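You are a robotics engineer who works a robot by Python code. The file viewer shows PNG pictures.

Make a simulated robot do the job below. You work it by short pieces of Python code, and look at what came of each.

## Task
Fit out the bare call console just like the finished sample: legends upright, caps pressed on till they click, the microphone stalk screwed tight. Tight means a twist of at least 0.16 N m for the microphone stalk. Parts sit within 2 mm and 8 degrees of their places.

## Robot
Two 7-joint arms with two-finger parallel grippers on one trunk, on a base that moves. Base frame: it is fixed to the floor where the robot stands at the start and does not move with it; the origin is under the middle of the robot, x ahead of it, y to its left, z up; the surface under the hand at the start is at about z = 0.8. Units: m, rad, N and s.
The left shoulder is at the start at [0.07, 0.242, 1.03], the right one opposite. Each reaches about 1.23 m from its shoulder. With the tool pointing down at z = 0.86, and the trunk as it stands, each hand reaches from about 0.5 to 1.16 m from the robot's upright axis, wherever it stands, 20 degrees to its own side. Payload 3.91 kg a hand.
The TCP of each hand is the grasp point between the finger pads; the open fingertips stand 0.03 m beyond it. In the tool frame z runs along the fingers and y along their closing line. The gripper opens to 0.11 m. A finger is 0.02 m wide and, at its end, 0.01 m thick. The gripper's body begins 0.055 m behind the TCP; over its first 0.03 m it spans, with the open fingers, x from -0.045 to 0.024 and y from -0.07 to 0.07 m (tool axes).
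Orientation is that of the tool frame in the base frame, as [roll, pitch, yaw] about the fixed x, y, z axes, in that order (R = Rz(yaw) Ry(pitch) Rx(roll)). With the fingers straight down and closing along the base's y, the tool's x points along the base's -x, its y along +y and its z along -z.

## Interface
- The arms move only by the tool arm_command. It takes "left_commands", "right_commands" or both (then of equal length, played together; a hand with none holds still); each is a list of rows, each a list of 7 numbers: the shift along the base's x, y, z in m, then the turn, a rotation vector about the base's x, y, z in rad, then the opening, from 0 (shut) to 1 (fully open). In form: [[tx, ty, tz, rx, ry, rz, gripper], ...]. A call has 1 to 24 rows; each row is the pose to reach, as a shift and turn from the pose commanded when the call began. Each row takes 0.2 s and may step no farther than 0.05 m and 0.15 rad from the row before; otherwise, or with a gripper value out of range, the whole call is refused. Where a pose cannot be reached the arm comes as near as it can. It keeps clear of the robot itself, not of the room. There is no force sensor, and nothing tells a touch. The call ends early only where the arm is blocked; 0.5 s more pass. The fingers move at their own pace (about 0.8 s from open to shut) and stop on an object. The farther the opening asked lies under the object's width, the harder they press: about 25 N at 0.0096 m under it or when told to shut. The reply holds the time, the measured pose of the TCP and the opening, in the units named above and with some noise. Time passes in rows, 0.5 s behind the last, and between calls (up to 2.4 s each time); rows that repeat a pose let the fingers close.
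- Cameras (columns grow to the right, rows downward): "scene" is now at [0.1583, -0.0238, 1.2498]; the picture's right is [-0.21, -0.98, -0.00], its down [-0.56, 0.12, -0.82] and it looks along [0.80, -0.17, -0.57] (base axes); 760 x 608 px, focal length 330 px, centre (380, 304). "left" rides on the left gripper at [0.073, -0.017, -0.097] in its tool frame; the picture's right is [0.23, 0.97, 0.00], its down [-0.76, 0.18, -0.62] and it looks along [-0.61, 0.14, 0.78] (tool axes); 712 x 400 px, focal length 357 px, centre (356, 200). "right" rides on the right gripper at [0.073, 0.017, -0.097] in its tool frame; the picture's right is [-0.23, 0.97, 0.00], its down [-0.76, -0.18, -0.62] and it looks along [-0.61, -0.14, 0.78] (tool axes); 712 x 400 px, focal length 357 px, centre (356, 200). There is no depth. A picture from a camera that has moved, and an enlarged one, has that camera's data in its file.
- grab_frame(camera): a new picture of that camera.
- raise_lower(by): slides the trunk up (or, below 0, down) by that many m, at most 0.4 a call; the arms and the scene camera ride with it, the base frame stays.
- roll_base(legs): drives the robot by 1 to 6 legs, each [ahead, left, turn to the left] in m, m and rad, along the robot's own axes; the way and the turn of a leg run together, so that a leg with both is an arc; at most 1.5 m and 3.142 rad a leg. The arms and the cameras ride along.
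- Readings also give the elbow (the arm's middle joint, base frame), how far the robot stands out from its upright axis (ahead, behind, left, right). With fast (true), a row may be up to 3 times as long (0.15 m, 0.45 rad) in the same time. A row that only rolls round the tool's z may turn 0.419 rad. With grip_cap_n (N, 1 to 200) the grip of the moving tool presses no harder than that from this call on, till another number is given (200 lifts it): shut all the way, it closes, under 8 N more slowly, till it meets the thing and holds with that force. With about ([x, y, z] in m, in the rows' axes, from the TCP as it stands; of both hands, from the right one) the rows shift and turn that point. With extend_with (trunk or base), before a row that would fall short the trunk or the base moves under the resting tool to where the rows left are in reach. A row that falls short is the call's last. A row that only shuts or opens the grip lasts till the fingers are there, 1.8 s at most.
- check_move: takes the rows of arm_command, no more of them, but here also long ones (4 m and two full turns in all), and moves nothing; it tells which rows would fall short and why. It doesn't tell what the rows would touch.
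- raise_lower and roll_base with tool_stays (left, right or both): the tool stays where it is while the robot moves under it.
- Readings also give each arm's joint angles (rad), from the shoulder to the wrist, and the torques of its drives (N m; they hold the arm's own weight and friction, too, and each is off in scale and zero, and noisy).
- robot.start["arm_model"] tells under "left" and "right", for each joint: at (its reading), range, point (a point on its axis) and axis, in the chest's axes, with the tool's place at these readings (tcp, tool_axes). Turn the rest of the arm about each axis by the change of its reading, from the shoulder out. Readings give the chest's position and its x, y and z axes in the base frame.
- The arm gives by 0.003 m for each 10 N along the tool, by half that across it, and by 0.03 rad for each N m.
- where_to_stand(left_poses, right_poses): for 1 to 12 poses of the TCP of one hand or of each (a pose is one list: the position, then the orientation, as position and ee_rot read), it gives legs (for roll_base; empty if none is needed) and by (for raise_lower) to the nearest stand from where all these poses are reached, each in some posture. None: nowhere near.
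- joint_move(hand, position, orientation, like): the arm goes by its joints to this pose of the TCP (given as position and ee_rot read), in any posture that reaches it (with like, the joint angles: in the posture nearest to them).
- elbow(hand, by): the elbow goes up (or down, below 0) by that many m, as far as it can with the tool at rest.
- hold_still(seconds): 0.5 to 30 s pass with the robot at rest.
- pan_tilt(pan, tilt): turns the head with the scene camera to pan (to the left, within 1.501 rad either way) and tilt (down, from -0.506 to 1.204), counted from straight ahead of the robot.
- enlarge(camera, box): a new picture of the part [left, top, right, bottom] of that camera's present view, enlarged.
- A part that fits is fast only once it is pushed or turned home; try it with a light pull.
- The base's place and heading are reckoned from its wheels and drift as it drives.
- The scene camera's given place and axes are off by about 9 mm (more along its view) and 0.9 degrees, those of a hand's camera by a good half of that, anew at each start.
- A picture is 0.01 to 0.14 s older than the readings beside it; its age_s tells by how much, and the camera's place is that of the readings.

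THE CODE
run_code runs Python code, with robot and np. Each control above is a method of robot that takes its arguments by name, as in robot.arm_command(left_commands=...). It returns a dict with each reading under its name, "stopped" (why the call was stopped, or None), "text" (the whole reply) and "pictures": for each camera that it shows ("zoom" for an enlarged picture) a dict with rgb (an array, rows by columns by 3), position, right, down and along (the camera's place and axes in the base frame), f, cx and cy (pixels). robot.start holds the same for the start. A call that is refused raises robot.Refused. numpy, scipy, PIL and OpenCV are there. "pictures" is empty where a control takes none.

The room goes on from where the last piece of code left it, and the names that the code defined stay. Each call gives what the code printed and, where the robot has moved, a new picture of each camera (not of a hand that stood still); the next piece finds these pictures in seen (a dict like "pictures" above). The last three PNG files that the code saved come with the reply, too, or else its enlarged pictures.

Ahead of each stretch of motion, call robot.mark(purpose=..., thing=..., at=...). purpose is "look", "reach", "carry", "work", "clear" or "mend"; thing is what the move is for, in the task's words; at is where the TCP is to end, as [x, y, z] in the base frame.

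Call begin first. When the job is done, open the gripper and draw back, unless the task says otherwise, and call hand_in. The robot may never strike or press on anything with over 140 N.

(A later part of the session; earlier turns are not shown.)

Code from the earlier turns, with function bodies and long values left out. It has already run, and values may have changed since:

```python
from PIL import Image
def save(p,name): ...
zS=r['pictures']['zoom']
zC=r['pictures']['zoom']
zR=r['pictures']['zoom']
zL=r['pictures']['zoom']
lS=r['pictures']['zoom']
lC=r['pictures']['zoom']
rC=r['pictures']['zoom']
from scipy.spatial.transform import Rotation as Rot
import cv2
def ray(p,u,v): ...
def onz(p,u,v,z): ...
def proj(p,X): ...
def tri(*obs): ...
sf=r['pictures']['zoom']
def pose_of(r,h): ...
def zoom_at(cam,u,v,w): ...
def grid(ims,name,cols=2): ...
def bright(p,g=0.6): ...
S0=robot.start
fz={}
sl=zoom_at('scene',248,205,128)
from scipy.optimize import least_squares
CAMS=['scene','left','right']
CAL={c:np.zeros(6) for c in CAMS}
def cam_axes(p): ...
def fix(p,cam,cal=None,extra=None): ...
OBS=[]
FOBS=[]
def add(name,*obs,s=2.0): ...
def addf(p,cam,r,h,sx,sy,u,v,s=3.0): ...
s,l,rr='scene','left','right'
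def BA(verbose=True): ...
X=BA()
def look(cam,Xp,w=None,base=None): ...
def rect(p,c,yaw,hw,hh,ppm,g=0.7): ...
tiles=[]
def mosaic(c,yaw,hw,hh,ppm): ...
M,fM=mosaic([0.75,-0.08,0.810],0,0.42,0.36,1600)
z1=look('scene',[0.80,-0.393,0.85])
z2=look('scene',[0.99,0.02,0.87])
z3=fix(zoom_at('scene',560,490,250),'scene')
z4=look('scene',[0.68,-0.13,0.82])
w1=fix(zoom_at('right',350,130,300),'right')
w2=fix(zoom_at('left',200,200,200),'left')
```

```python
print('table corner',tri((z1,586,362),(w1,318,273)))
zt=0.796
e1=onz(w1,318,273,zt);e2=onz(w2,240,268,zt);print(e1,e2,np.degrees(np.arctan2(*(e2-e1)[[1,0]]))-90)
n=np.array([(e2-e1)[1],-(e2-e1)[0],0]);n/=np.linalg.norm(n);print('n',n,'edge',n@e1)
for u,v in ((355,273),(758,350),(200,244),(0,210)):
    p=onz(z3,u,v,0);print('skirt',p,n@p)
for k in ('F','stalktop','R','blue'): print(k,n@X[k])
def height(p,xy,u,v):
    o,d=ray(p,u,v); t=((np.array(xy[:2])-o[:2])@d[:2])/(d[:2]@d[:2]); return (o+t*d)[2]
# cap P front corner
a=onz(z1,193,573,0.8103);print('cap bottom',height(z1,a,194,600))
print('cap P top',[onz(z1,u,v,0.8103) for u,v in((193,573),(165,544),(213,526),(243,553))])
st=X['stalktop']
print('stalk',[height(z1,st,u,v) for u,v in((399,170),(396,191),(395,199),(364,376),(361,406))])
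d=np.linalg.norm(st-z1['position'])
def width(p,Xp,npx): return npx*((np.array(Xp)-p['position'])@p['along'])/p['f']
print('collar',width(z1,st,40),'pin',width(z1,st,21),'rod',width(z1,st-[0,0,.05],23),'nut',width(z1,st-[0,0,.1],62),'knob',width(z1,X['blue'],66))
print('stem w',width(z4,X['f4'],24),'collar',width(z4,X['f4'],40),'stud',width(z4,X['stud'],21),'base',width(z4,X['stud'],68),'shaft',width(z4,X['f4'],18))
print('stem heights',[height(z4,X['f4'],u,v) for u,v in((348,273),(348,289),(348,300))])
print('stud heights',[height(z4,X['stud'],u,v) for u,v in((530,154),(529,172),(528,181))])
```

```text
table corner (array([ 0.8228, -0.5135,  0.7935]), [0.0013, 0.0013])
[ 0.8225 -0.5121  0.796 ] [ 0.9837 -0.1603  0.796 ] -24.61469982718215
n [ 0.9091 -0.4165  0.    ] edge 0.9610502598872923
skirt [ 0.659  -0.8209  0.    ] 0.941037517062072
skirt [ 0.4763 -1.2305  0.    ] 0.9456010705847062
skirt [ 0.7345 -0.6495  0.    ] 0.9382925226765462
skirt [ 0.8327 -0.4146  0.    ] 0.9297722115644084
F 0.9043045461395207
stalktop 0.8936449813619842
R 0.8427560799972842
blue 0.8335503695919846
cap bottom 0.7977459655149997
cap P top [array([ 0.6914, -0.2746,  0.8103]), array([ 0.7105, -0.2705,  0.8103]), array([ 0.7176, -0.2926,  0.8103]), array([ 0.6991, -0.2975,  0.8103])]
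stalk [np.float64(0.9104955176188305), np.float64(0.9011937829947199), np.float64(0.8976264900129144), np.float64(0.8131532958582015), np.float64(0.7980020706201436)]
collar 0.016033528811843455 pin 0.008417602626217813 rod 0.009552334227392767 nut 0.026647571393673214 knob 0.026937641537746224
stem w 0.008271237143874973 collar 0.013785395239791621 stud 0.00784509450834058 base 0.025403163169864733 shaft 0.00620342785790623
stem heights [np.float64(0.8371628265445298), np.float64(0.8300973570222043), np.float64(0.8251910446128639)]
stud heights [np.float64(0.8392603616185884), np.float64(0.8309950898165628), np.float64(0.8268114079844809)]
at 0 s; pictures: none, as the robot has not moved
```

```python
R0=np.diag([-1.,1,-1])
def Rh(psi,tilt=0.): return Rot.from_euler('z',psi,degrees=True).as_matrix()@Rot.from_euler('y',tilt,degrees=True).as_matrix()@R0
def tcp_of(tip,psi,tilt=0.): return np.array(tip,float)-0.03*Rh(psi,tilt)[:,2]
# commanded state: tip point, psi, tilt, opening (m)
ST={h:np.array([*(np.array(S0[h+'_position'])-[0,0,0.03]),0.,0.,0.11]) for h in ('left','right')}
LAST=S0; LOG=[]
def dense(a,wps,rnd=0.03):
    "polyline of states with rounded corners"
    P=[np.array(a,float)]+[np.array(w,float) for w in wps]; out=[P[0]]
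    for i in range(1,len(P)-1):
        l1=np.linalg.norm((P[i]-P[i-1])[:3]);l2=np.linalg.norm((P[i+1]-P[i])[:3])
        k1=min(rnd/max(l1,1e-6),0.5);k2=min(rnd/max(l2,1e-6),0.5)
        A=P[i]+(P[i-1]-P[i])*k1;B=P[i]+(P[i+1]-P[i])*k2
        out+=[(1-t)**2*A+2*t*(1-t)*P[i]+t*t*B for t in np.linspace(0,1,12)]
    out.append(P[-1]); return np.array(out)
def cost(D,v,w):
    T=np.array([tcp_of(d[:3],d[3],d[4]) for d in D])
    dl=np.linalg.norm(np.diff(T,axis=0),axis=1)/v; da=np.radians(np.linalg.norm(np.diff(D[:,3:5],axis=0),axis=1))/w
    return np.concatenate([[0],np.cumsum(np.maximum(np.maximum(dl,da),1e-7))])
def plan(h,wps,v=0.045,w=0.14,rnd=0.03,n=None,ease=True):
    D=dense(ST[h],wps,rnd); c=cost(D,v,w); L=c[-1]
    def prof(n):
        s=np.ones(n)
        if ease and n>=3: s[0]=0.5;s[-1]=0.4
        if ease and n>=6: s[1]=0.85;s[-2]=0.75
        return s
    if n is None:
        n=1
        while prof(n).sum()<L-1e-6: n+=1
    s=np.cumsum(prof(n));s=s/s[-1]*L
    return np.stack([np.interp(s,c,D[:,j]) for j in range(6)],1)
def to_rows(h,states):
    a=ST[h];P0=tcp_of(a[:3],a[3],a[4]);Ra=Rh(a[3],a[4]);rows=[]
    for d in states:
        rows.append([*(tcp_of(d[:3],d[3],d[4])-P0),*Rot.from_matrix(Rh(d[3],d[4])@Ra.T).as_rotvec(),float(np.clip(d[5]/0.11,0,1))])
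    return [[float(x) for x in r] for r in rows]
def tip_of(r,h):
    P,R=pose_of(r,h); return P+0.03*R[:,2]
def report(r,h):
    P,R=pose_of(r,h);a=ST[h]
    e=Rot.from_matrix(R@Rh(a[3],a[4]).T).as_rotvec()
    print(h,'tip',tip_of(r,h),'err mm',np.round((tip_of(r,h)-a[:3])*1000,1),'rot err',np.round(e,4),'w',r[h+'_grip_width'],'q',r[h+'_joint angles'],'tq',r[h+'_joint torques'])
def run(quiet=False,kw={},**st):
    global LAST
    n=max(len(s) for s in st.values())
    st={h:np.vstack([s]+[s[-1:]]*(n-len(s))) for h,s in st.items()}
    k=int(np.ceil(n/24)); cuts=np.linspace(0,n,k+1).round().astype(int)
    for i,j in zip(cuts[:-1],cuts[1:]):
        r=robot.arm_command(**{h+'_commands':to_rows(h,s[i:j]) for h,s in st.items()},**kw)
        LAST=r; LOG.append({k_:v for k_,v in r.items() if k_!='pictures'})
        for h,s in st.items(): ST[h]=np.array(s[j-1])
        if r['stopped']:
            print('STOPPED',r['stopped'],r['text']); 
            for h in st: report(r,h)
            raise RuntimeError('stopped')
    if not quiet:
        for h in st: report(r,h)
    return r
def mark(purpose,thing,state):
    robot.mark(purpose=purpose,thing=thing,at=[round(float(x),4) for x in tcp_of(state[:3],state[3],state[4])])
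def check(h,states):
    r=robot.check_move(**{h+'_commands':to_rows(h,states)}); print(r['text'])
sc=tiles[0]
def frommap(u,v,z):
    p=fM(u,v);o=sc['position'];return o+(p-o)*(z-o[2])/(p[2]-o[2])
STR={}
for k,(a,b) in {1:((151,535),(323,583)),2:((714,946),(880,1017)),3:((1106,724),(1029,886))}.items():
    A,B=frommap(*a,0.802),frommap(*b,0.802); STR[k]=((A+B)/2,np.degrees(np.arctan2(*(B-A)[[1,0]])));print(k,STR[k],np.linalg.norm(B-A)/3)
check('right',[[0.61,-0.33,0.86,-25,0,.055],[0.61,-0.33,0.80,-25,0,.055],[0.67,-0.2,0.87,-70,0,.055],[0.73,-0.076,0.83,-109,0,.055],[0.50,-0.16,0.86,-113,0,.055],[0.50,-0.16,0.80,-113,0,.055]])
check('left',[[0.77,0.195,0.86,74,0,.055],[0.77,0.195,0.80,74,0,.055],[0.77,-0.09,0.83,71,0,.055]])
```

```text
1 (array([0.7714, 0.1958, 0.802 ]), np.float64(-105.59281093926644)) 0.03787011415848038
2 (array([ 0.5026, -0.1605,  0.802 ]), np.float64(-113.15692086316727)) 0.03828880303376007
3 (array([ 0.6149, -0.3326,  0.802 ]), np.float64(154.57785515598866)) 0.03803897037475558
every row is in reach
every row is in reach
at 0 s; pictures: scene
```

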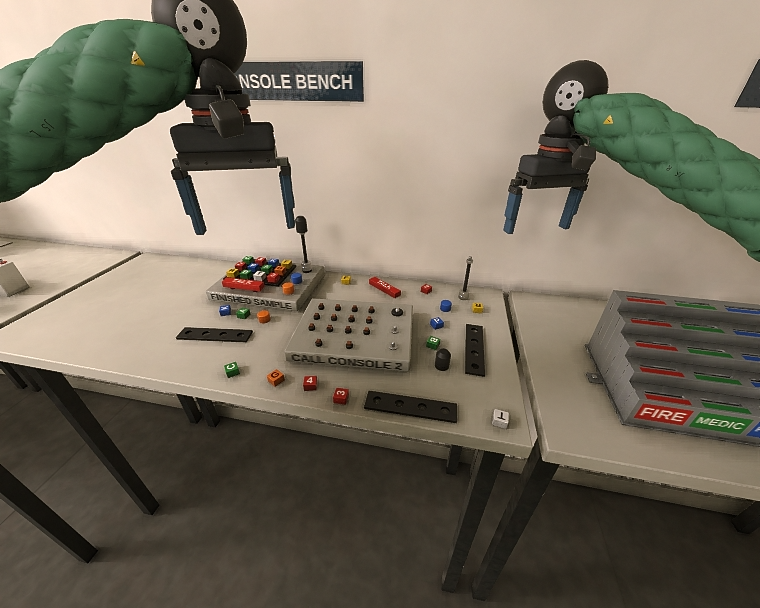

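```python
gR=[0.6149,-0.3326,0.80,-25.4,0,0.055]; gL=[0.7714,0.1958,0.80,74.4,0,0.055]
mark('reach','black strips',gR)
aR=[[0.622,-0.345,0.925,-22,0,0.06]]; aL=[[0.745,0.17,0.945,55,0,0.06]]
sL=plan('left',aL); sR=plan('right',aR,n=len(sL)); print(len(sL))
r1=run(left=sL,right=sR)
print(r1['text']); print({k:(p['position'],p['age_s']) for k,p in r1['pictures'].items()})
```

```text
9
left tip [0.7436 0.1699 0.9492] err mm [-1.4 -0.1  4.2] rot err [ 0.001   0.0049 -0.0033] w 0.0601 q [1.716, 0.773, -1.485, 1.857, -1.419, 1.716, -1.086] tq [41.89, -2.36, 21.01, -2.81, -0.11, 0.09, 0.21]
right tip [ 0.6225 -0.3422  0.9271] err mm [0.5 2.8 2.1] rot err [-0.0013  0.0038  0.0014] w 0.0597 q [1.463, 1.157, -1.187, 2.142, -1.456, 1.833, -1.768] tq [29.04, 3.79, 16.17, -0.36, 0.57, 0.44, 0.42]
t: 3.2
left_position: [0.7437, 0.1699, 0.9792]
left_ee_rot: [3.137, -0.002, -2.185]
left_grip_width: 0.0601
left_joint angles: [1.716, 0.773, -1.485, 1.857, -1.419, 1.716, -1.086]
left_joint torques: [41.89, -2.36, 21.01, -2.81, -0.11, 0.09, 0.21]
left_elbow: [0.477, 0.594, 1.0965]
right_position: [0.6226, -0.3422, 0.9571]
right_ee_rot: [-3.139, -0.003, 2.759]
right_grip_width: 0.0597
right_joint angles: [1.463, 1.157, -1.187, 2.142, -1.456, 1.833, -1.768]
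right_joint torques: [29.04, 3.79, 16.17, -0.36, 0.57, 0.44, 0.42]
right_elbow: [0.319, -0.7252, 1.0195]
left joints allow a turn about the tool's z of: [1.92, -4.189]
right joints allow a turn about the tool's z of: [4.712, -1.222]
trunk travel left (down, up): [-0.475, 0.465]
robot x, y, heading: [-0.0015, 0.0005, 0.002]
stands out: [0.804, 0.27, 0.676, 0.815]
chest position: [0.0097, -0.0004, 1.0315]
chest axes: [[1.0, 0.0, -0.0088], [0.0, 1.0, 0.0012], [0.0088, -0.0012, 1.0]]
head pan, tilt: [-0.211, 0.595]
{}
at 3 s; pictures: scene, right, left
```

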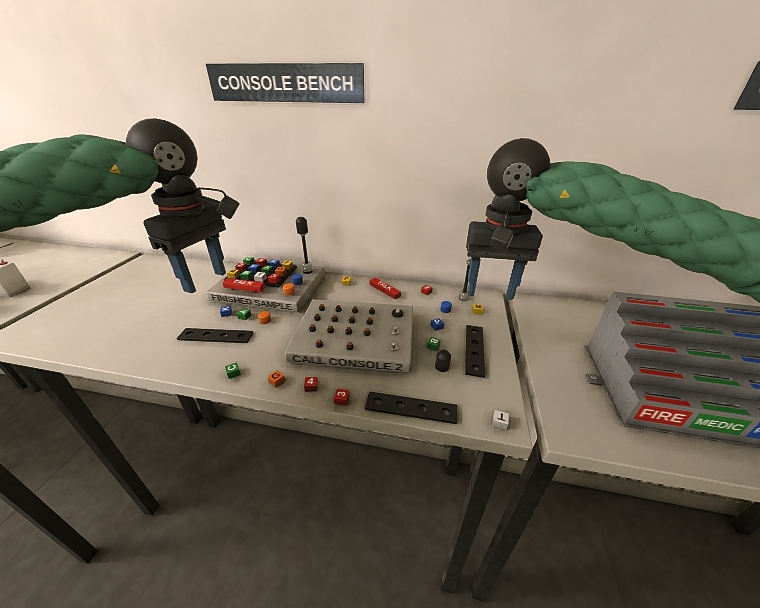

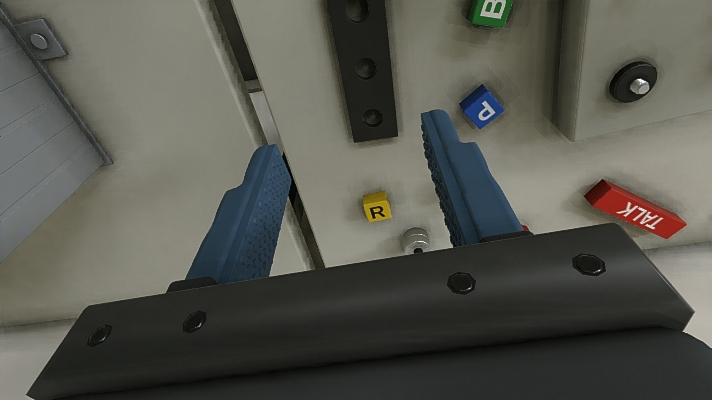

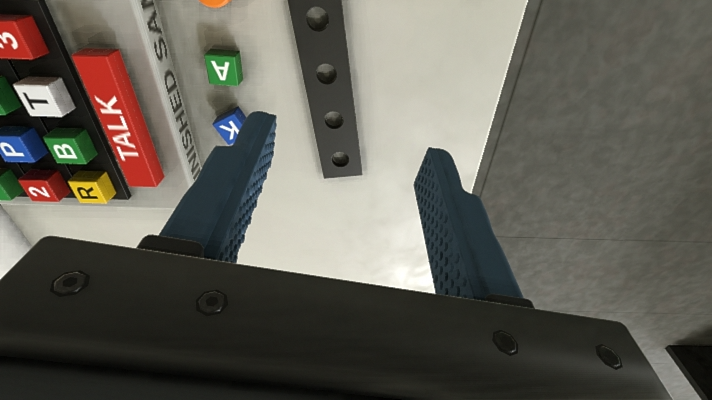

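```python
def mount(r,h,p):
    P,R=pose_of(r,h); return R.T@(np.array(p['position'])-P), Rot.from_matrix(R.T@cam_axes(p)).as_rotvec()
for h in ('left','right'):
    print(h,mount(S0,h,S0['pictures'][h]),mount(r1,h,seen[h]),seen[h]['position'],robot.grab_frame(camera=h)['pictures'][h]['position'])
print(seen['scene']['position'],seen['scene']['along'],seen['scene']['right'])
V1={}
V1['r_strip']=zoom_at('right',365,75,240);V1['r_P']=zoom_at('right',485,65,220);V1['r_stud']=zoom_at('right',620,110,160);V1['r_R']=zoom_at('right',385,215,120)
V1['r_f-']=zoom_at('right',280,165,120);V1['r_f+']=zoom_at('right',425,135,120)
grid([bright(V1[k]) for k in V1],'a.png')
V1['l_strip']=zoom_at('left',325,90,320);V1['l_A']=zoom_at('left',225,85,200);V1['l_s']=zoom_at('left',120,110,240);V1['l_s2']=zoom_at('left',90,165,160)
V1['l_f-']=zoom_at('left',270,135,120);V1['l_f+']=zoom_at('left',425,168,120)
grid([bright(V1[k]) for k in V1 if k[0]=='l'],'b.png')
```

```text
left (array([ 0.0732, -0.0168, -0.0979]), array([-0.567 , -0.4493,  1.2874])) (array([ 0.0727, -0.0186, -0.0957]), array([-0.5653, -0.4486,  1.2882])) [0.7175 0.0997 1.075 ] [0.7175 0.0997 1.075 ]
right (array([ 0.0726,  0.018 , -0.0983]), array([-0.4781, -0.6029,  1.7242])) (array([ 0.0736,  0.0159, -0.0979]), array([-0.478 , -0.6019,  1.7239])) [ 0.5606 -0.2998  1.0552] [ 0.5606 -0.2998  1.0552]
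[ 0.1581 -0.0222  1.2524] [ 0.8049 -0.1724 -0.5679] [-0.209  -0.9779  0.0007]
at 3 s; pictures: a.png, b.png
```

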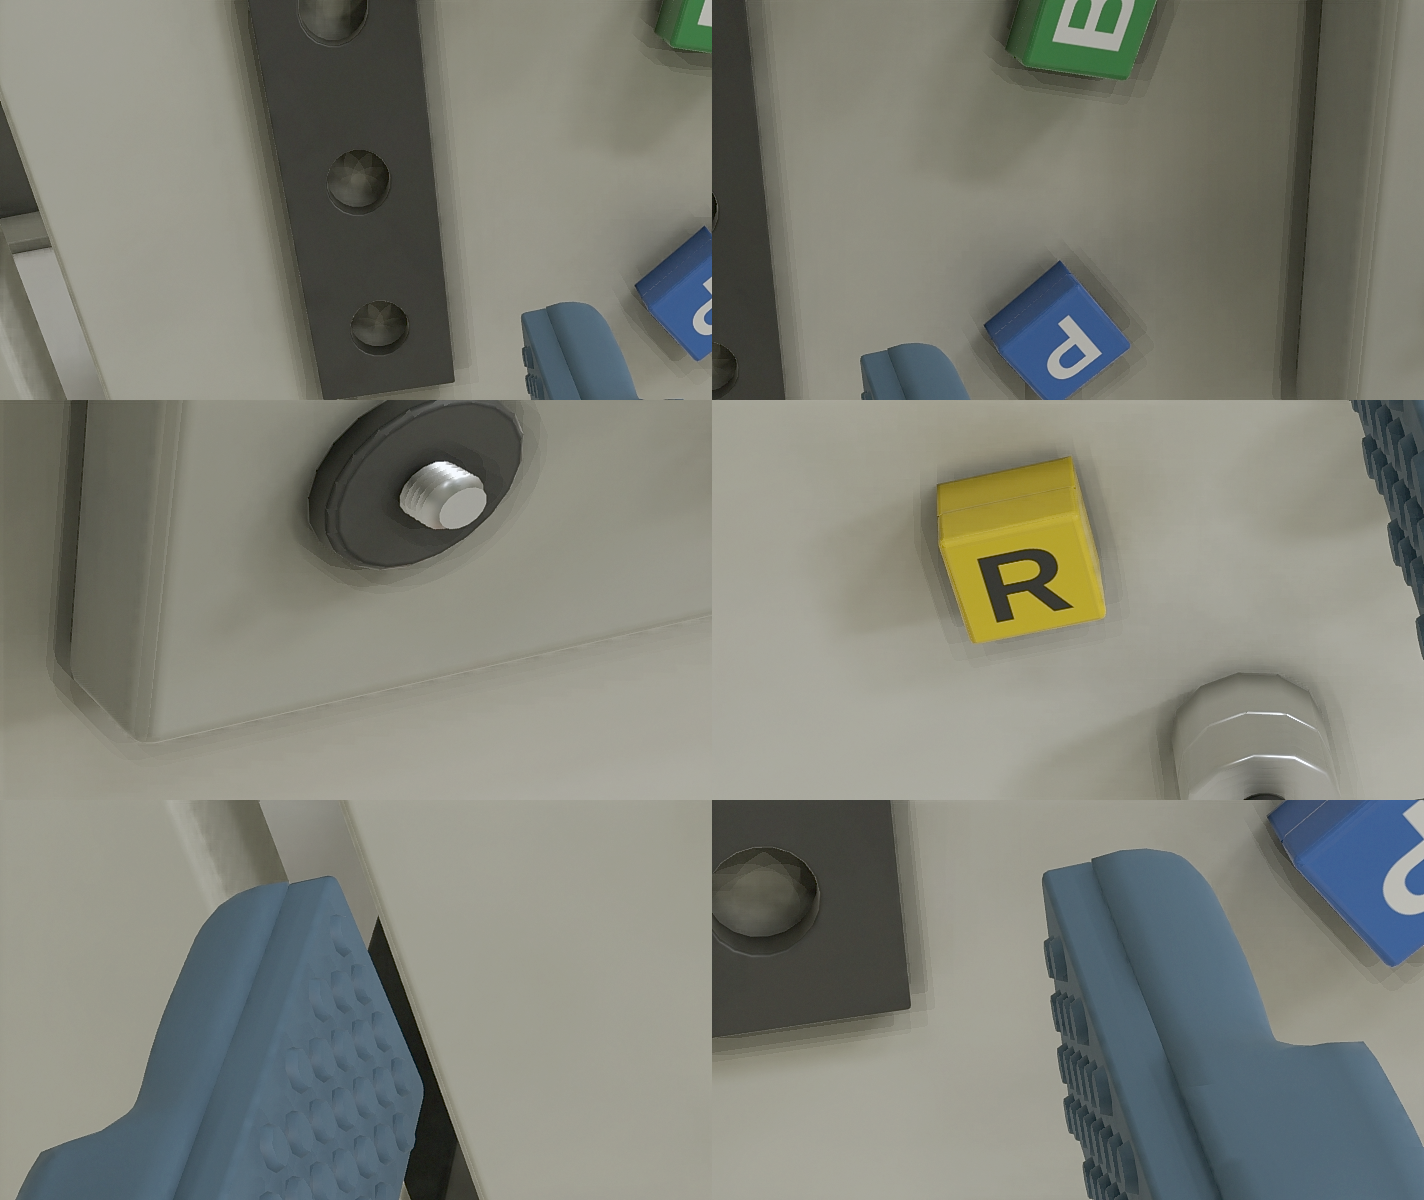

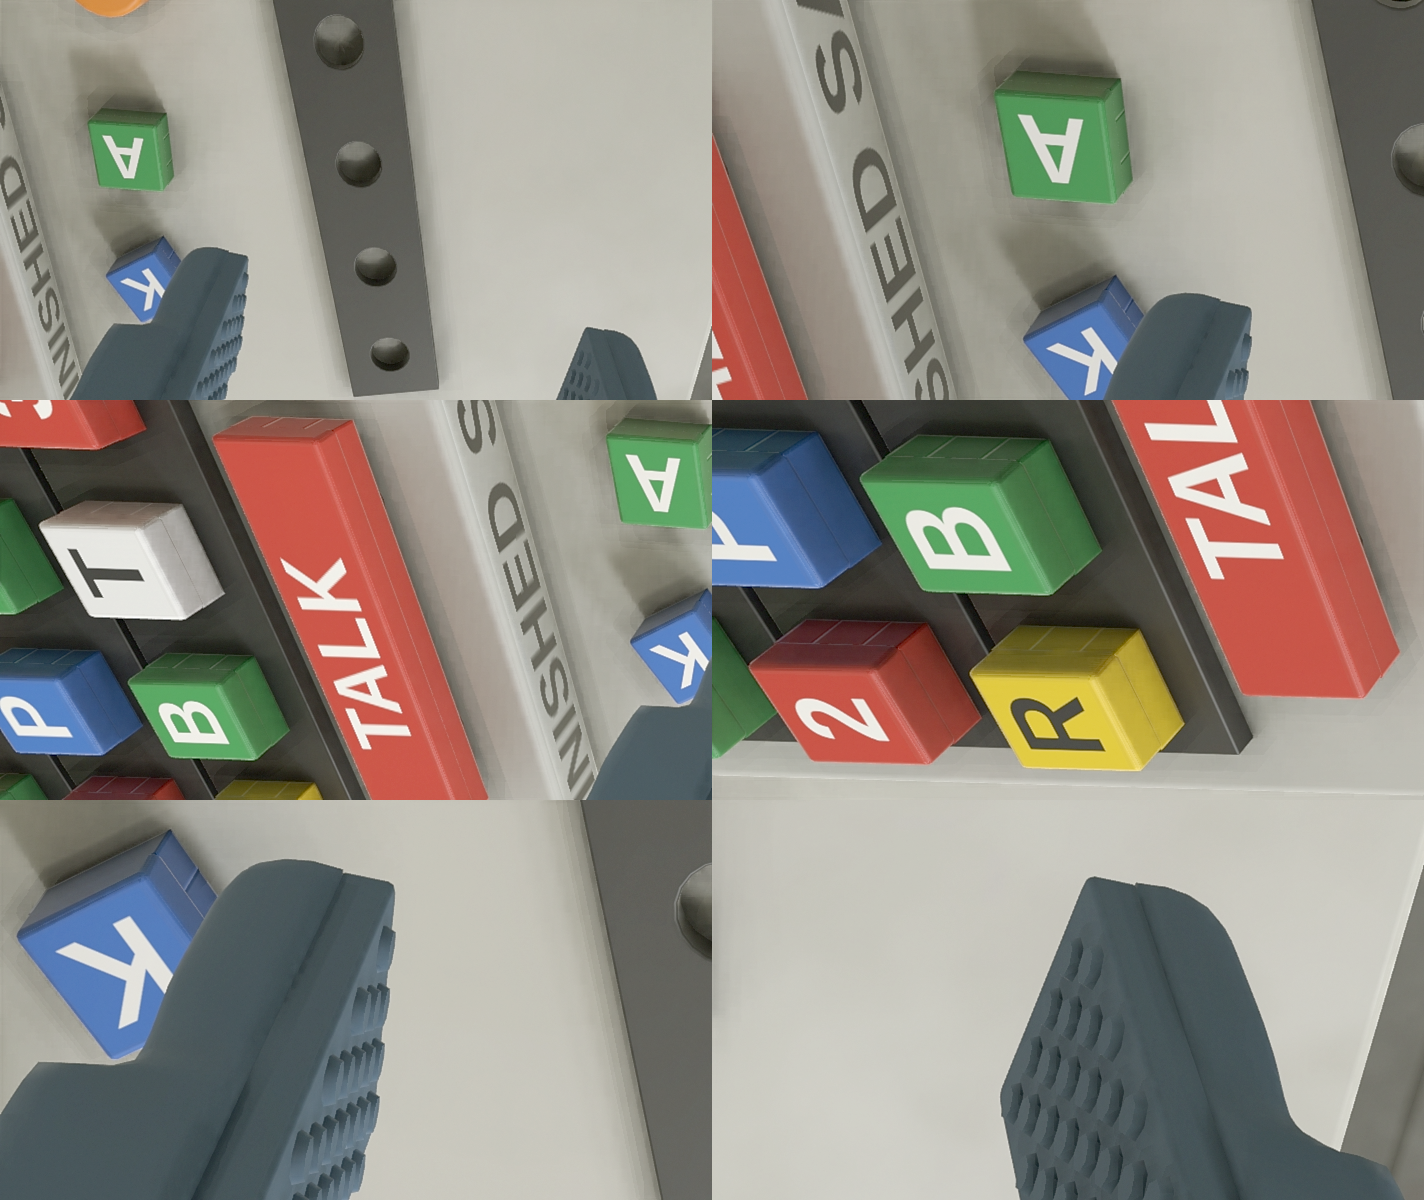

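```python
MT={'left':np.array([0.073,-0.017,-0.097]),'right':np.array([0.073,0.017,-0.097])}
MR={'left':Rot.from_rotvec([-0.5662,-0.4490,1.2878]).as_matrix(),'right':Rot.from_rotvec([-0.478,-0.6024,1.724]).as_matrix()}
def tool_from(p,h):
    p=p.get('raw',p); R=cam_axes(p)@MR[h].T; return np.array(p['position'])-R@MT[h],R
def addf(p,h,w,sx,sy,u,v,s=3.0):
    P,R=tool_from(p,h); FOBS.append((p,h,P,R,w,sx,sy,u,v,s))
old=FOBS[:];FOBS.clear()
for p,cam,P,R,w,sx,sy,u,v,s in old:
    h=cam if cam!='scene' else ('left' if p is sl else 'right')
    P,R=tool_from(S0['pictures'][h],h);FOBS.append((p,cam,P,R,0.11,sx,sy,u,v,s))
addf(V1['r_f-'],'right',0.06,1,-1,334,75);addf(V1['r_f-'],'right',0.06,-1,-1,424,287);addf(V1['r_f+'],'right',0.06,1,1,330,72)
addf(V1['l_f-'],'left',0.06,1,-1,395,81);addf(V1['l_f+'],'left',0.06,1,1,378,76);addf(V1['l_f+'],'left',0.06,-1,1,287,293)
LEG={}
for k,uv in dict(K=(246,406),A=(316,440),C=(313,733),G=(443,795),n4=(541,838),n3=(622,902),T=(1017,1063),B=(951,742),P=(999,646),R=(1189,586),n2=(1040,415),F=(723,271),TALK=(872,362)).items(): LEG[k]=frommap(*uv,0.810)
for k,uv in dict(sR=(231,103),sB=(291,130),sT=(352,157),s3=(412,184),s2=(258,46),sP=(319,71),sA=(377,98),sG=(439,126),sTALK=(292,216)).items(): LEG[k]=frommap(*uv,0.8425)
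def unfix(t): 
    q=dict(t);q.update({k:S0['pictures']['scene'][k] for k in('position','right','down','along')});return q
def unfix2(t,h):
    q=dict(t);q.update({k:S0['pictures'][h][k] for k in('position','right','down','along')});return q
POOL=[(unfix(t),'scene') for t in tiles]+[(lS,'left'),(lC,'left'),(rC,'right'),(unfix2(w1,'right'),'right'),(unfix2(w2,'left'),'left')]
def shoot(h,names):
    b=fix(robot.grab_frame(camera=h)['pictures'][h],h)
    for n in names:
        u,v=proj(b,LEG[n])
        if 10<u<702 and 10<v<290 and (LEG[n]-b['position'])@b['along']>0: POOL.append((zoom_at(h,u,v,120),h))
shoot('left',LEG);shoot('right',LEG)
def gray(im):
    g=im.astype(np.float32).mean(2); return g
def match_all(names,srch=0.004,thr=0.8,show=False):
    out=[];ims=[]
    for n in names:
        Xn=LEG[n];views={}
        for p,c in POOL:
            q=fix(p,c)
            if (Xn-q['position'])@q['along']<0.05: continue
            u,v=proj(q,Xn)
            if not(0<u<p['rgb'].shape[1] and 0<v<p['rgb'].shape[0]): continue
            im,ok,f=rect(q,Xn,0,0.007+srch,0.007+srch,10000,1.0)
            k=int(srch*1e4)
            if not ok[k:-k,k:-k].all(): continue
            res=q['f']/np.linalg.norm(Xn-q['position'])
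            key=(c,)+tuple(np.round(p['position'],4))
            if key not in views or views[key][0]<res: views[key]=(res,p,c,q,im,f)
        vs=list(views.values())
        if len(vs)<2: continue
        ref=[v for v in vs if v[2]=='scene']
        if not ref: continue
        ref=ref[0]; k=int(srch*1e4); T=gray(ref[4])[k:-k,k:-k]
        mask=np.zeros_like(T);cv2.circle(mask,(70,70),70,1,-1)
        got=[]
        for v in vs:
            G=cv2.GaussianBlur(gray(v[4]),(0,0),2.5 if v is not ref else 0.1)
            m=cv2.matchTemplate(G,T,cv2.TM_CCOEFF_NORMED,mask=mask);m=np.nan_to_num(m,posinf=0,neginf=0);j,i=np.unravel_index(m.argmax(),m.shape)
            if m.max()<thr or not(0<i<m.shape[1]-1 and 0<j<m.shape[0]-1): continue
            di=0.5*(m[j,i-1]-m[j,i+1])/(m[j,i-1]-2*m[j,i]+m[j,i+1]);dj=0.5*(m[j-1,i]-m[j+1,i])/(m[j-1,i]-2*m[j,i]+m[j+1,i])
            Xw=v[5](i+di+70,j+dj+70);u_,v_=proj(v[3],Xw)
            got.append((v[1],v[2],n,u_,v_,max(0.7,v[0]*0.00015)))
        if len(got)>1: out+=got
    return out
MAN=[o for o in OBS if o[2] in('stud','b4','b1','f1','f4','stalktop')]
MAN.append((V1['r_stud'],'right','stud',463,108,2.0))
def recal(names,it=2,srch=0.005):
    global X
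    for i in range(it):
        OBS[:]=MAN+match_all(names,srch); X=BA(i==it-1)
        for n in names:
            if n in X: LEG[n]=X[n]
recal(list(LEG))
```

```text
scene [ 0.0005 -0.0016  0.0006  0.0167  0.0152  0.0012] [0.001  0.0014 0.0006 0.0022 0.0013 0.0009]
left [ 0.0048 -0.0004 -0.0008  0.0006 -0.0146 -0.0019] [0.0002 0.0003 0.0006 0.0009 0.0008 0.0013]
right [ 0.0003  0.0021 -0.0067  0.0049  0.0107 -0.0015] [0.0004 0.0005 0.0007 0.0027 0.0024 0.0013]
finger [0.0097 0.0007 0.0301] rms 0.47377034125900136
A [0.8382 0.142  0.8133] [[-0.4, 0.1], [0.2, 0.2], [-0.1, -0.2]]
F [ 0.9363 -0.1116  0.8134] [[0.9, -0.7], [0.9, -0.3]]
K [0.8522 0.1848 0.813 ] [[1.0, 0.1], [-0.9, 0.3], [0.5, 0.6]]
P [ 0.7033 -0.2817  0.8158] [[0.8, 0.7], [0.5, 0.2]]
R [ 0.7409 -0.399   0.8163] [[-0.6, -0.2], [-0.9, -0.9], [0.3, 0.3]]
TALK [ 0.881  -0.2038  0.8168] [[-0.2, 0.3], [-0.9, -1.4], [0.3, 0.4]]
b1 [ 0.7863 -0.0345  0.8414] [[-0.4, 0.2], [-0.5, 0.1]]
b4 [ 0.7484 -0.1422  0.8421] [[-0.7, 0.6], [-0.8, 0.3]]
f1 [ 0.7142 -0.0099  0.8417] [[-0.8, 0.4], [-1.0, 0.1]]
f4 [ 0.6775 -0.1171  0.8415] [[-0.7, 0.5], [-0.8, 0.2]]
s2 [1.0032 0.1615 0.8484] [[-0.2, 0.1], [-0.0, -0.0]]
s3 [0.9307 0.0729 0.8499] [[0.0, -0.0], [0.0, -0.0]]
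sA [0.9715 0.093  0.8494] [[0.0, -0.0], [0.1, -0.0]]
sB [0.9633 0.1427 0.8495] [[-0.3, 0.1], [-0.3, 0.1], [-0.0, -0.0]]
sG [0.9653 0.0574 0.8496] [[0.1, -0.0], [0.1, -0.0]]
sP [0.9882 0.1262 0.8489] [[0.7, -0.5], [-0.3, -0.1], [0.2, 0.2]]
sR [0.9695 0.1768 0.8489] [[-0.7, 0.1], [-0.3, 0.2], [-0.1, -0.2]]
sT [0.9471 0.1071 0.8499] [[0.2, -0.2], [-0.2, -0.2], [0.1, 0.1]]
sTALK [0.9119 0.1419 0.85  ] [[-0.3, 0.1], [0.1, -0.3], [-0.1, -0.0]]
stalktop [ 0.8006 -0.3911  0.915 ] [[0.2, 0.2], [0.1, 0.1]]
stud [ 0.7303 -0.1961  0.8439] [[0.1, 0.5], [-0.7, -0.1], [-0.6, 1.0], [0.3, -0.4]]
[[1.0, -0.4], [0.0, -0.6], [-0.7, 0.5], [-0.6, -0.7], [-0.4, -0.5], [-0.2, -0.0], [0.5, 0.1], [0.8, -0.2], [-0.0, -0.6], [0.0, -0.4], [0.2, 0.4], [-0.0, -0.8], [-1.0, -0.4], [-0.3, -0.5], [-0.4, -0.3], [-0.7, 0.9], [0.4, 0.2], [0.5, 0.2], [-0.7, -0.8], [-0.1, 0.8]]
at 3 s; pictures: 074_zoom.png, 075_zoom.png, 076_zoom.png
```

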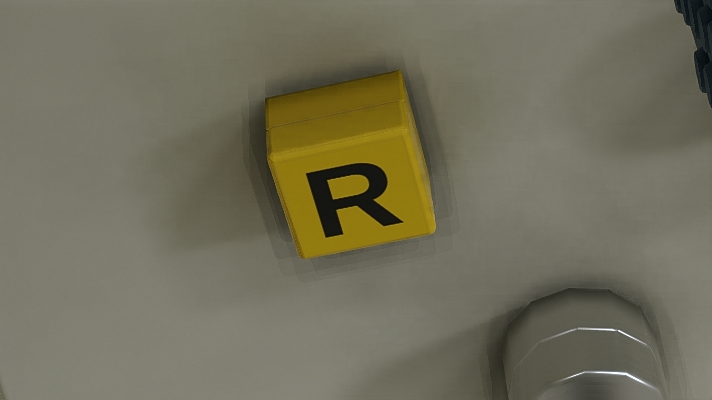

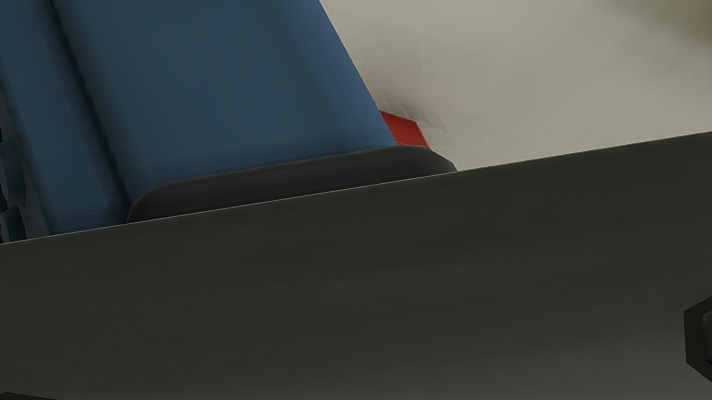

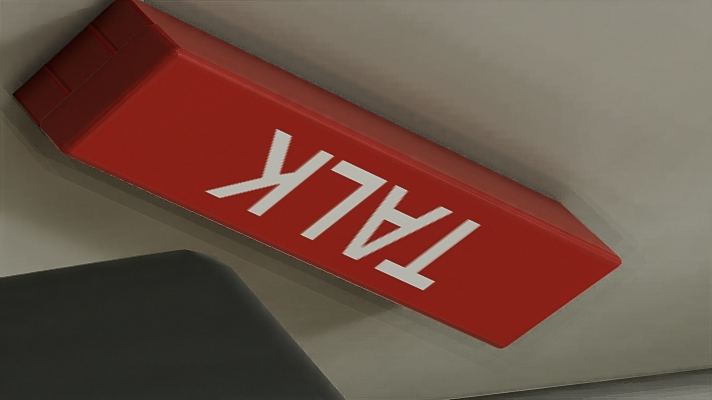

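```python
def true_tip(h):
    p=robot.grab_frame(camera=h)['pictures'][h]; P,R=tool_from(p,h); return P+0.03*R[:,2],R
SY=[]
def sync(h,say=True):
    t,R=true_tip(h);e=Rot.from_matrix(R@Rh(ST[h][3],ST[h][4]).T).as_rotvec()
    if say: print(h,'true tip',t,'minus cmd (mm)',np.round((t-ST[h][:3])*1e3,2),'rot',np.round(e,4))
    SY.append((h,t-ST[h][:3])); ST[h][:3]=t
sync('left');sync('right')
tl=[fix(unfix(t),'scene') for t in tiles]; sc2=tl[0]
def frommap2(u,v,z):
    # old map pixel -> ray of the recalibrated scene camera
    a=tiles[0];uv=proj(a,fM(u,v));return onz(fix(unfix(a),'scene'),uv[0],uv[1],z)
for k,(a,b) in {1:((151,535),(323,583)),2:((714,946),(880,1017)),3:((1106,724),(1029,886))}.items():
    A,B=frommap2(*a,0.806),frommap2(*b,0.806); STR[k]=((A+B)/2,np.degrees(np.arctan2(*(B-A)[[1,0]])));print(k,STR[k],np.linalg.norm(B-A)/3)
sL=plan('left',[[*STR[1][0][:2],0.84,74.4,0,0.055]],v=0.04); sR=plan('right',[[*STR[3][0][:2],0.84,-25.4,0,0.055]],n=len(sL))
r2=run(left=sL,right=sR)
```

```text
left true tip [0.7451 0.1692 0.9479] minus cmd (mm) [ 0.05 -0.84  2.86] rot [ 0.0001  0.0051 -0.0037]
right true tip [ 0.6215 -0.3429  0.928 ] minus cmd (mm) [-0.51  2.07  3.  ] rot [-0.0009  0.0039  0.0016]
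1 (array([0.7732, 0.1945, 0.806 ]), np.float64(-105.9363644502438)) 0.03772856065123314
2 (array([ 0.5026, -0.1581,  0.806 ]), np.float64(-113.5215395904749)) 0.037857389918424834
3 (array([ 0.6145, -0.3296,  0.806 ]), np.float64(154.27661978236694)) 0.03818822572860107
left tip [0.7736 0.1961 0.8379] err mm [ 0.5  1.6 -2.1] rot err [ 0.0007  0.0025 -0.0029] w 0.0554 q [1.611, 0.799, -1.559, 1.822, -1.541, 1.599, -0.82] tq [42.42, 1.4, 22.16, -1.05, -0.11, 0.03, 0.21]
right tip [ 0.615  -0.3317  0.8393] err mm [ 0.6 -2.2 -0.7] rot err [-0.0014 -0.0016  0.0057] w 0.0557 q [1.344, 1.169, -1.237, 2.19, -1.58, 1.719, -1.698] tq [27.97, 7.71, 16.29, 1.08, 0.51, 0.4, 0.41]
at 5 s; pictures: scene, right, left
```

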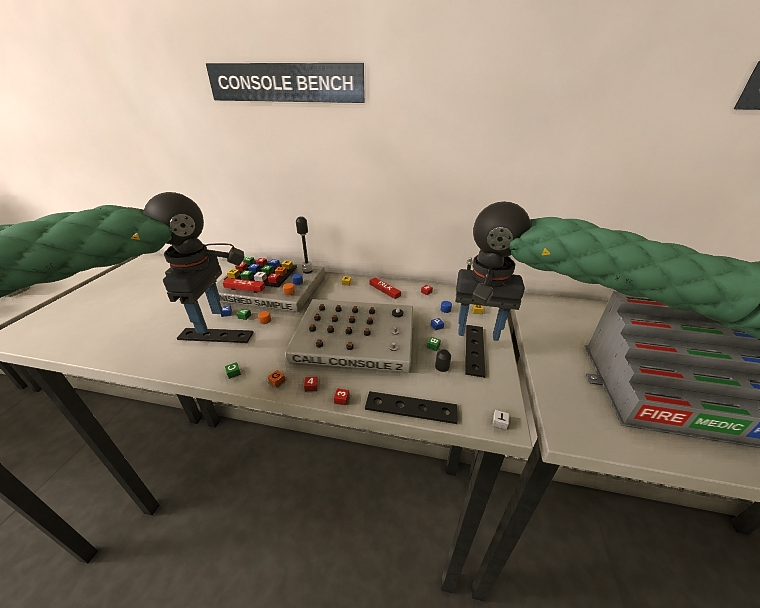

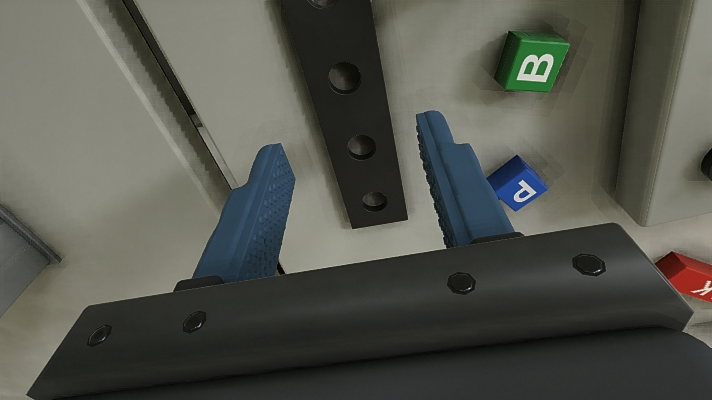

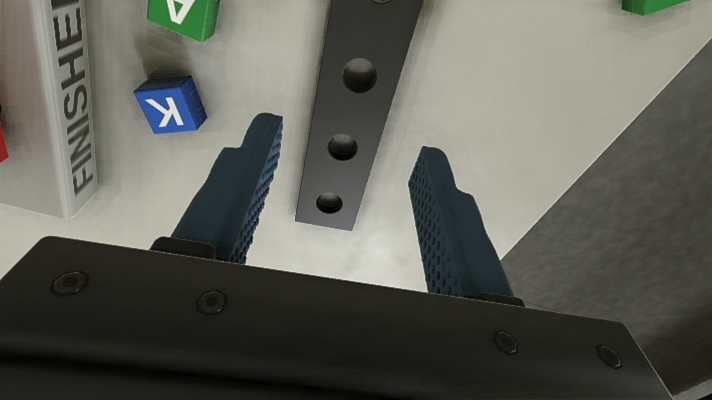

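```python
sync('left');sync('right')
shoot('left',LEG);shoot('right',LEG)
V2={}
V2['r1']=zoom_at('right',378,205,120);V2['r2']=zoom_at('right',352,110,200)
V2['l1']=zoom_at('left',326,205,120);V2['l2']=zoom_at('left',350,110,200)
V2['s3']=zoom_at('scene',475,350,128);V2['s1']=zoom_at('scene',215,335,128)
grid([bright(V2[k],0.5) for k in ('r1','r2','l1','l2')],'a.png')
grid([bright(V2[k],0.5) for k in ('s3','s1')],'b.png')
```

```text
left true tip [0.7739 0.1975 0.8392] minus cmd (mm) [ 0.78  2.94 -0.77] rot [ 0.0031  0.0009 -0.0001]
right true tip [ 0.6148 -0.3318  0.8403] minus cmd (mm) [ 0.32 -2.21  0.29] rot [-0.001  -0.0008  0.0056]
at 5 s; pictures: a.png, b.png
```

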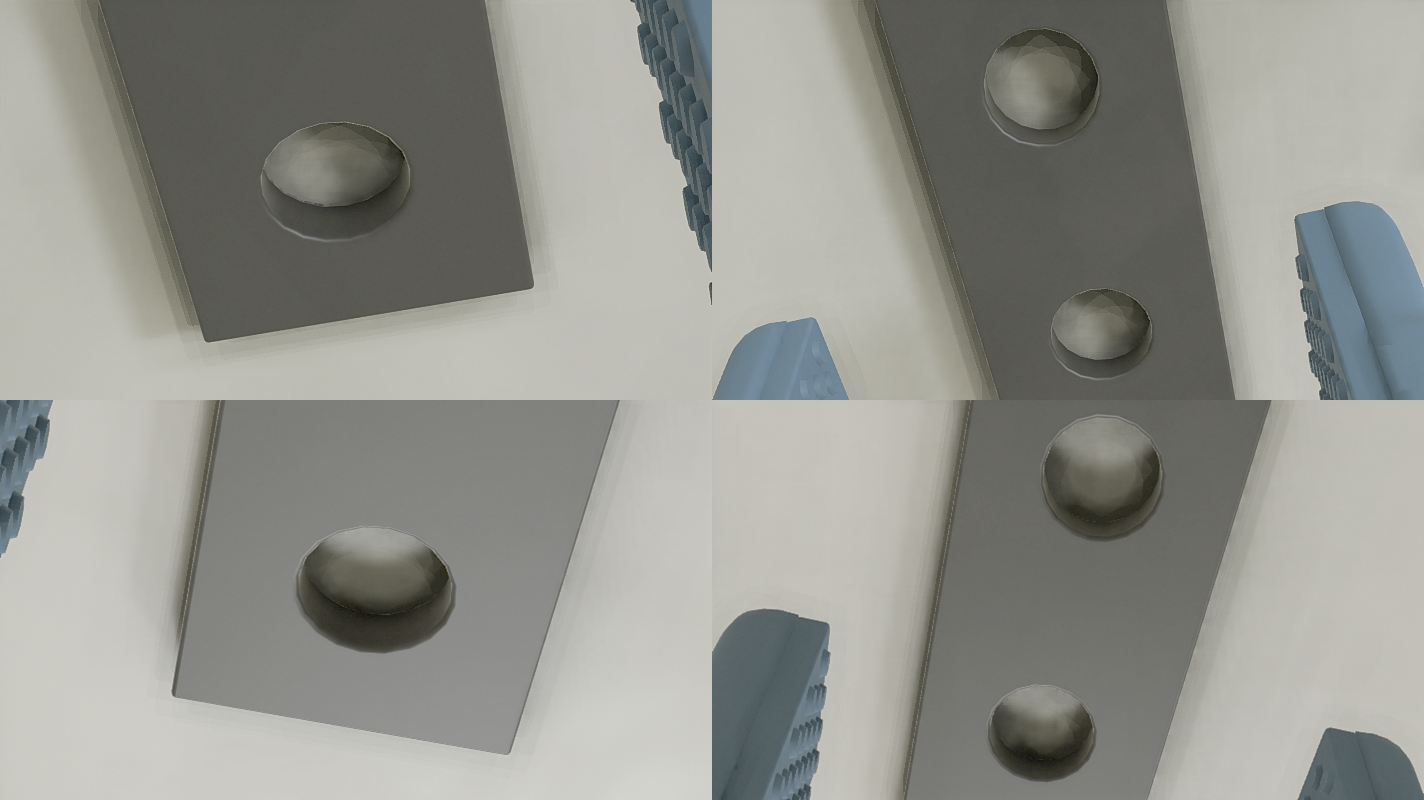

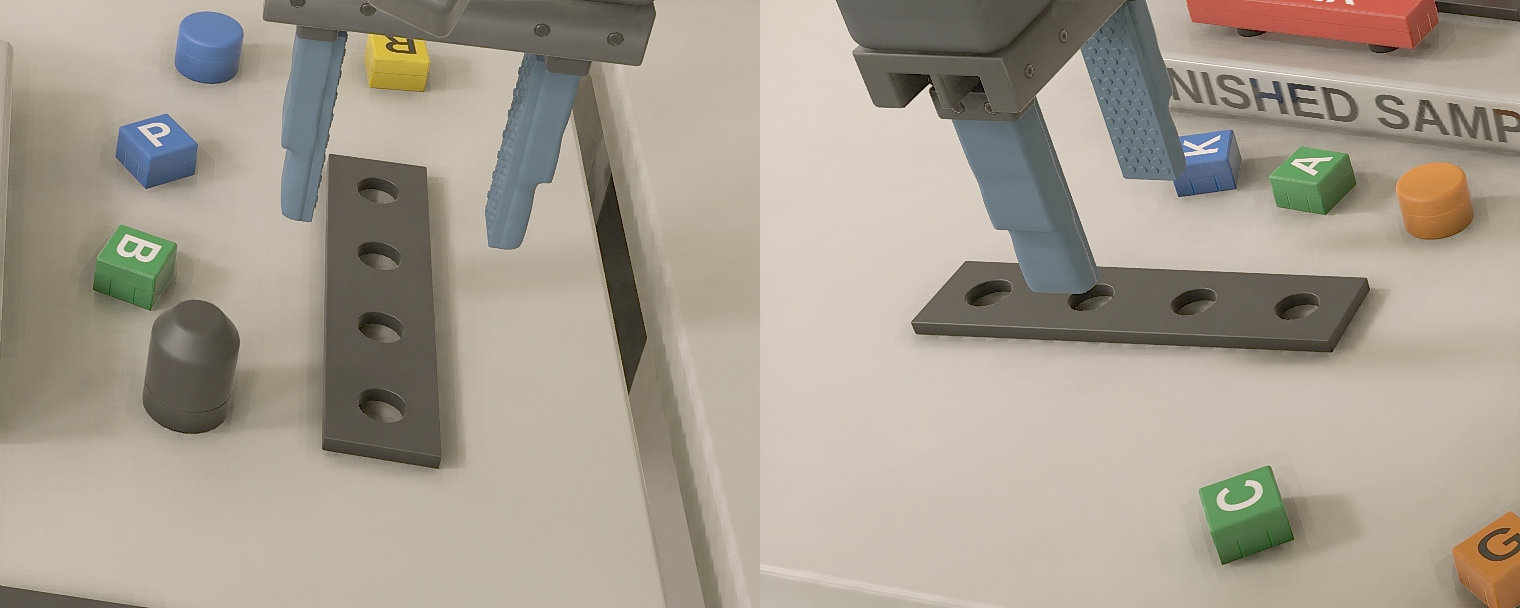

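```python
def madd(name,*obs,s=1.5):
    for p,c,u,v in obs: MAN.append((p,c,name,u,v,s))
s,l,rr='scene','left','right'
madd('st3a',(V2['r1'],rr,205,343),(V2['s3'],s,427,167))
madd('st3b',(V2['r1'],rr,534,288),(V2['s3'],s,329,155),(V1['r_strip'],rr,455,382),(V1['r_f+'],rr,199,209))
madd('st3h4',(V2['r1'],rr,336,181),(V2['s3'],s,378,190),(V1['r_strip'],rr,380,328))
madd('st3h3',(V2['r2'],rr,390,334),(V2['s3'],s,379,255),(V1['r_strip'],rr,359,182))
madd('st3h2',(V2['r2'],rr,330,87),(V2['s3'],s,381,327))
madd('st1a',(V2['l1'],l,172,296),(V2['s1'],s,206,261),(V1['l_strip'],l,354,396))
madd('st1b',(V2['l1'],l,510,355),(V2['s1'],s,153,322),(V1['l_strip'],l,439,389))
madd('st1h1',(V2['l1'],l,376,189),(V2['s1'],s,229,293),(V1['l_strip'],l,390,354))
madd('st1h2',(V2['l2'],l,330,333),(V1['l_strip'],l,376,267))
madd('st1h3',(V2['l2'],l,391,78),(V2['s1'],s,434,302),(V1['l_strip'],l,359,164))
madd('st1h4',(V2['s1'],s,537,307),(V1['l_strip'],l,339,42))
P,R=tool_from(V2['l1'],'left');FOBS.append((V2['s1'],s,P,R,0.055,-1,-1,363,178,2.));FOBS.append((V2['s1'],s,P,R,0.055,1,-1,425,180,3.))
P,R=tool_from(V2['r1'],'right');FOBS.append((V2['s3'],s,P,R,0.055,1,1,312,222,2.));FOBS.append((V2['s3'],s,P,R,0.055,1,-1,489,247,3.))
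GROUPS=[['K','A','C','G','n4','n3','T','B','P','R','n2','F','TALK'],['sR','sB','sT','s3','s2','sP','sA','sG'],['b1','b4','f1','f4'],['st3a','st3b','st3h4','st3h3','st3h2','st1a','st1b','st1h1','st1h2','st1h3','st1h4']]
def BA(verbose=True):
    names=sorted(set(o[2] for o in OBS))
    X0=[tri(*[(fix(o[0],o[1]),o[3],o[4]) for o in OBS if o[2]==n])[0] for n in names]
    x0=np.concatenate([CAL[c] for c in CAMS]+[[0.01,0,0.03]]+X0)
    MA={id(o[0]):(cam_axes(o[0]),np.array(o[0]['position'])) for o in OBS+FOBS}
    def res(x,det=False):
        cal={c:(x[6*i:6*i+3],Rot.from_rotvec(x[6*i+3:6*i+6]).as_matrix()) for i,c in enumerate(CAMS)}; a,b,tz=x[18:21]
        X=dict(zip(names,x[21:].reshape(-1,3))); out=[]
        def pj(p,c,Y):
            M,o=MA[id(p)];d=cal[c][1].T@(M.T@(Y-o)-cal[c][0]);return np.array([p['cx']+p['f']*d[0]/d[2],p['cy']+p['f']*d[1]/d[2]])
        for p,c,n,u,v,sg in OBS: out.append((pj(p,c,X[n])-[u,v])/sg)
        for p,c,P,R,w,sx,sy,u,v,sg in FOBS: out.append((pj(p,c,P+R@np.array([sx*a,sy*(w/2+b),tz]))-[u,v])/sg)
        if det: return out,X
        for i,c in enumerate(CAMS):
            k=1 if c=='scene' else 0.6
            out.append(x[6*i:6*i+6]/(k*np.array([.006,.006,.009,.012,.012,.012])))
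        out.append([(a-0.01)/0.0005,b/0.0005,(tz-0.03)/0.0005])
        for g in GROUPS:
            z=np.array([X[n][2] for n in g if n in X])
            if len(z)>1: out.append((z-z.mean())/0.0002)
        return np.concatenate(out)
    sol=least_squares(res,x0,x_scale=0.001,loss='soft_l1',f_scale=2)
    for i,c in enumerate(CAMS): CAL[c]=sol.x[6*i:6*i+6]
    out,X=res(sol.x,True)
    sd=np.sqrt(np.diag(np.linalg.inv(sol.jac.T@sol.jac)))
    if verbose:
        for i,c in enumerate(CAMS): print(c,CAL[c],sd[6*i:6*i+6])
        print('finger',sol.x[18:21],'rms',np.sqrt(np.mean(np.concatenate(out)**2)))
        for n in names: print(n,X[n],[np.round(out[i],1).tolist() for i,o in enumerate(OBS) if o[2]==n])
        print(np.round(out[len(OBS):],1).tolist())
    return X
for k,uv in dict(C=(313,733),G=(443,795),n4=(541,838),n3=(622,902),T=(1017,1063),B=(951,742),n2=(1040,415)).items(): LEG[k]=frommap2(*uv,0.815)
recal(list(LEG),srch=0.004)
Image.fromarray(bright(V2['r1'])).resize((178,100)).save('a.png')
```

```text
scene [ 0.0043 -0.0007 -0.001   0.0201  0.0105  0.001 ] [0.001  0.0012 0.0005 0.0017 0.0012 0.0005]
left [ 0.0045 -0.0007 -0.0012 -0.0012 -0.0127 -0.0041] [0.0002 0.0003 0.0006 0.0007 0.0008 0.0011]
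right [ 0.0006  0.0001 -0.007  -0.0078  0.0093 -0.0017] [0.0002 0.0004 0.0006 0.0019 0.0012 0.0011]
finger [0.0098 0.0007 0.03  ] rms 1.396728446897537
A [0.8373 0.1418 0.817 ] [[0.5, -1.9], [-0.5, 1.2], [0.9, -0.1]]
B [ 0.6443 -0.2531  0.817 ] [[1.9, -0.3], [0.7, -0.1]]
F [ 0.9347 -0.1098  0.8172] [[-2.3, -0.2], [-1.5, -0.5], [-0.5, -0.3]]
K [0.8482 0.1843 0.8172] [[0.0, 0.4], [1.0, -1.2], [12.7, 1.9], [-3.4, -6.6]]
P [ 0.7036 -0.2829  0.8172] [[1.4, 0.1], [1.7, 1.5], [-0.8, -1.9]]
R [ 0.743  -0.4     0.8171] [[-0.2, -0.2], [-2.5, -2.6], [1.0, 0.5]]
TALK [ 0.8828 -0.2037  0.8171] [[0.2, 1.7], [-1.6, -2.7], [0.6, 0.8]]
b1 [ 0.7866 -0.0343  0.8427] [[-0.7, 0.6], [-1.0, 0.3]]
b4 [ 0.7494 -0.1424  0.8427] [[-1.1, 1.1], [-1.5, 0.6]]
f1 [ 0.7145 -0.01    0.8427] [[-1.1, 0.6], [-1.6, 0.3]]
f4 [ 0.678  -0.1172  0.8427] [[-1.5, 0.5], [-1.6, 0.2]]
s2 [0.9956 0.1604 0.8545] [[1.0, 0.5], [0.1, 0.3]]
s3 [0.9271 0.0733 0.8544] [[-0.6, -0.2], [-0.7, -0.2]]
sA [0.9668 0.0934 0.8544] [[-0.4, -0.0], [-0.5, -0.1]]
sB [0.9581 0.1423 0.8545] [[0.4, 0.3], [-0.5, -0.5], [0.0, 0.4]]
sG [0.9611 0.058  0.8544] [[-0.6, -0.1], [-0.8, -0.2]]
sP [0.9826 0.1261 0.8544] [[-0.2, -0.2], [0.2, -0.8], [-0.1, 0.1]]
sR [0.9639 0.1756 0.8544] [[1.3, -0.3], [-0.8, -0.4], [0.4, 0.6]]
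sT [0.9428 0.1076 0.8544] [[-0.9, 0.5], [0.0, -0.6], [-0.3, -0.0]]
sTALK [0.9088 0.1415 0.8541] [[0.9, -0.3], [-0.5, -0.1], [0.3, 0.4]]
st1a [0.8117 0.2629 0.8077] [[-0.2, -0.5], [-0.3, -0.6], [2.7, 1.2]]
st1b [0.7776 0.2724 0.8078] [[-0.3, -0.7], [-1.0, -0.9], [2.9, 0.6]]
st1h1 [0.7895 0.2497 0.8077] [[-0.2, -0.3], [0.0, -0.7], [3.0, 0.8]]
st1h2 [0.7793 0.2133 0.8078] [[-0.5, -0.5], [2.6, 0.5]]
st1h3 [0.769  0.1771 0.8077] [[-0.3, -0.8], [-0.8, -1.2], [2.9, 1.0]]
st1h4 [0.7594 0.1401 0.8076] [[0.4, -2.6], [1.2, 0.1]]
st3a [ 0.6767 -0.3801  0.8077] [[0.1, -0.2], [0.4, -1.0]]
st3b [ 0.6915 -0.3474  0.8078] [[-0.3, -2.2], [0.6, -1.3], [0.1, 0.8], [0.3, 1.0]]
st3h2 [ 0.5981 -0.3228  0.8077] [[0.1, -0.2], [0.5, -0.7]]
st3h3 [ 0.6325 -0.339   0.8077] [[0.1, -0.7], [0.7, -0.1], [0.3, 0.8]]
st3h4 [ 0.6669 -0.3555  0.8078] [[0.1, -0.6], [0.6, -0.2], [0.1, 1.2]]
stalktop [ 0.8014 -0.3916  0.9167] [[0.1, 0.1], [0.1, 0.1]]
stud [ 0.7318 -0.1965  0.8433] [[-0.4, 1.8], [-0.8, 0.0], [-0.2, -0.1], [0.3, 0.3]]
[[0.1, -0.2], [-0.2, -0.5], [-0.4, 1.1], [-0.6, -0.3], [-0.1, -0.9], [-0.1, -0.0], [0.1, 0.9], [-0.0, 0.8], [-0.3, 1.1], [-0.1, 1.3], [-0.9, 2.1], [-1.4, 0.7], [-1.9, 1.0], [-1.2, 0.9], [-1.5, 0.1], [-1.3, 1.2], [0.3, 0.8], [0.6, 0.1], [-0.6, -0.1], [-0.5, 1.7], [-0.6, 1.9], [-3.5, 1.3], [0.9, 0.2], [0.0, -0.1]]
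at 5 s; pictures: a.png
```

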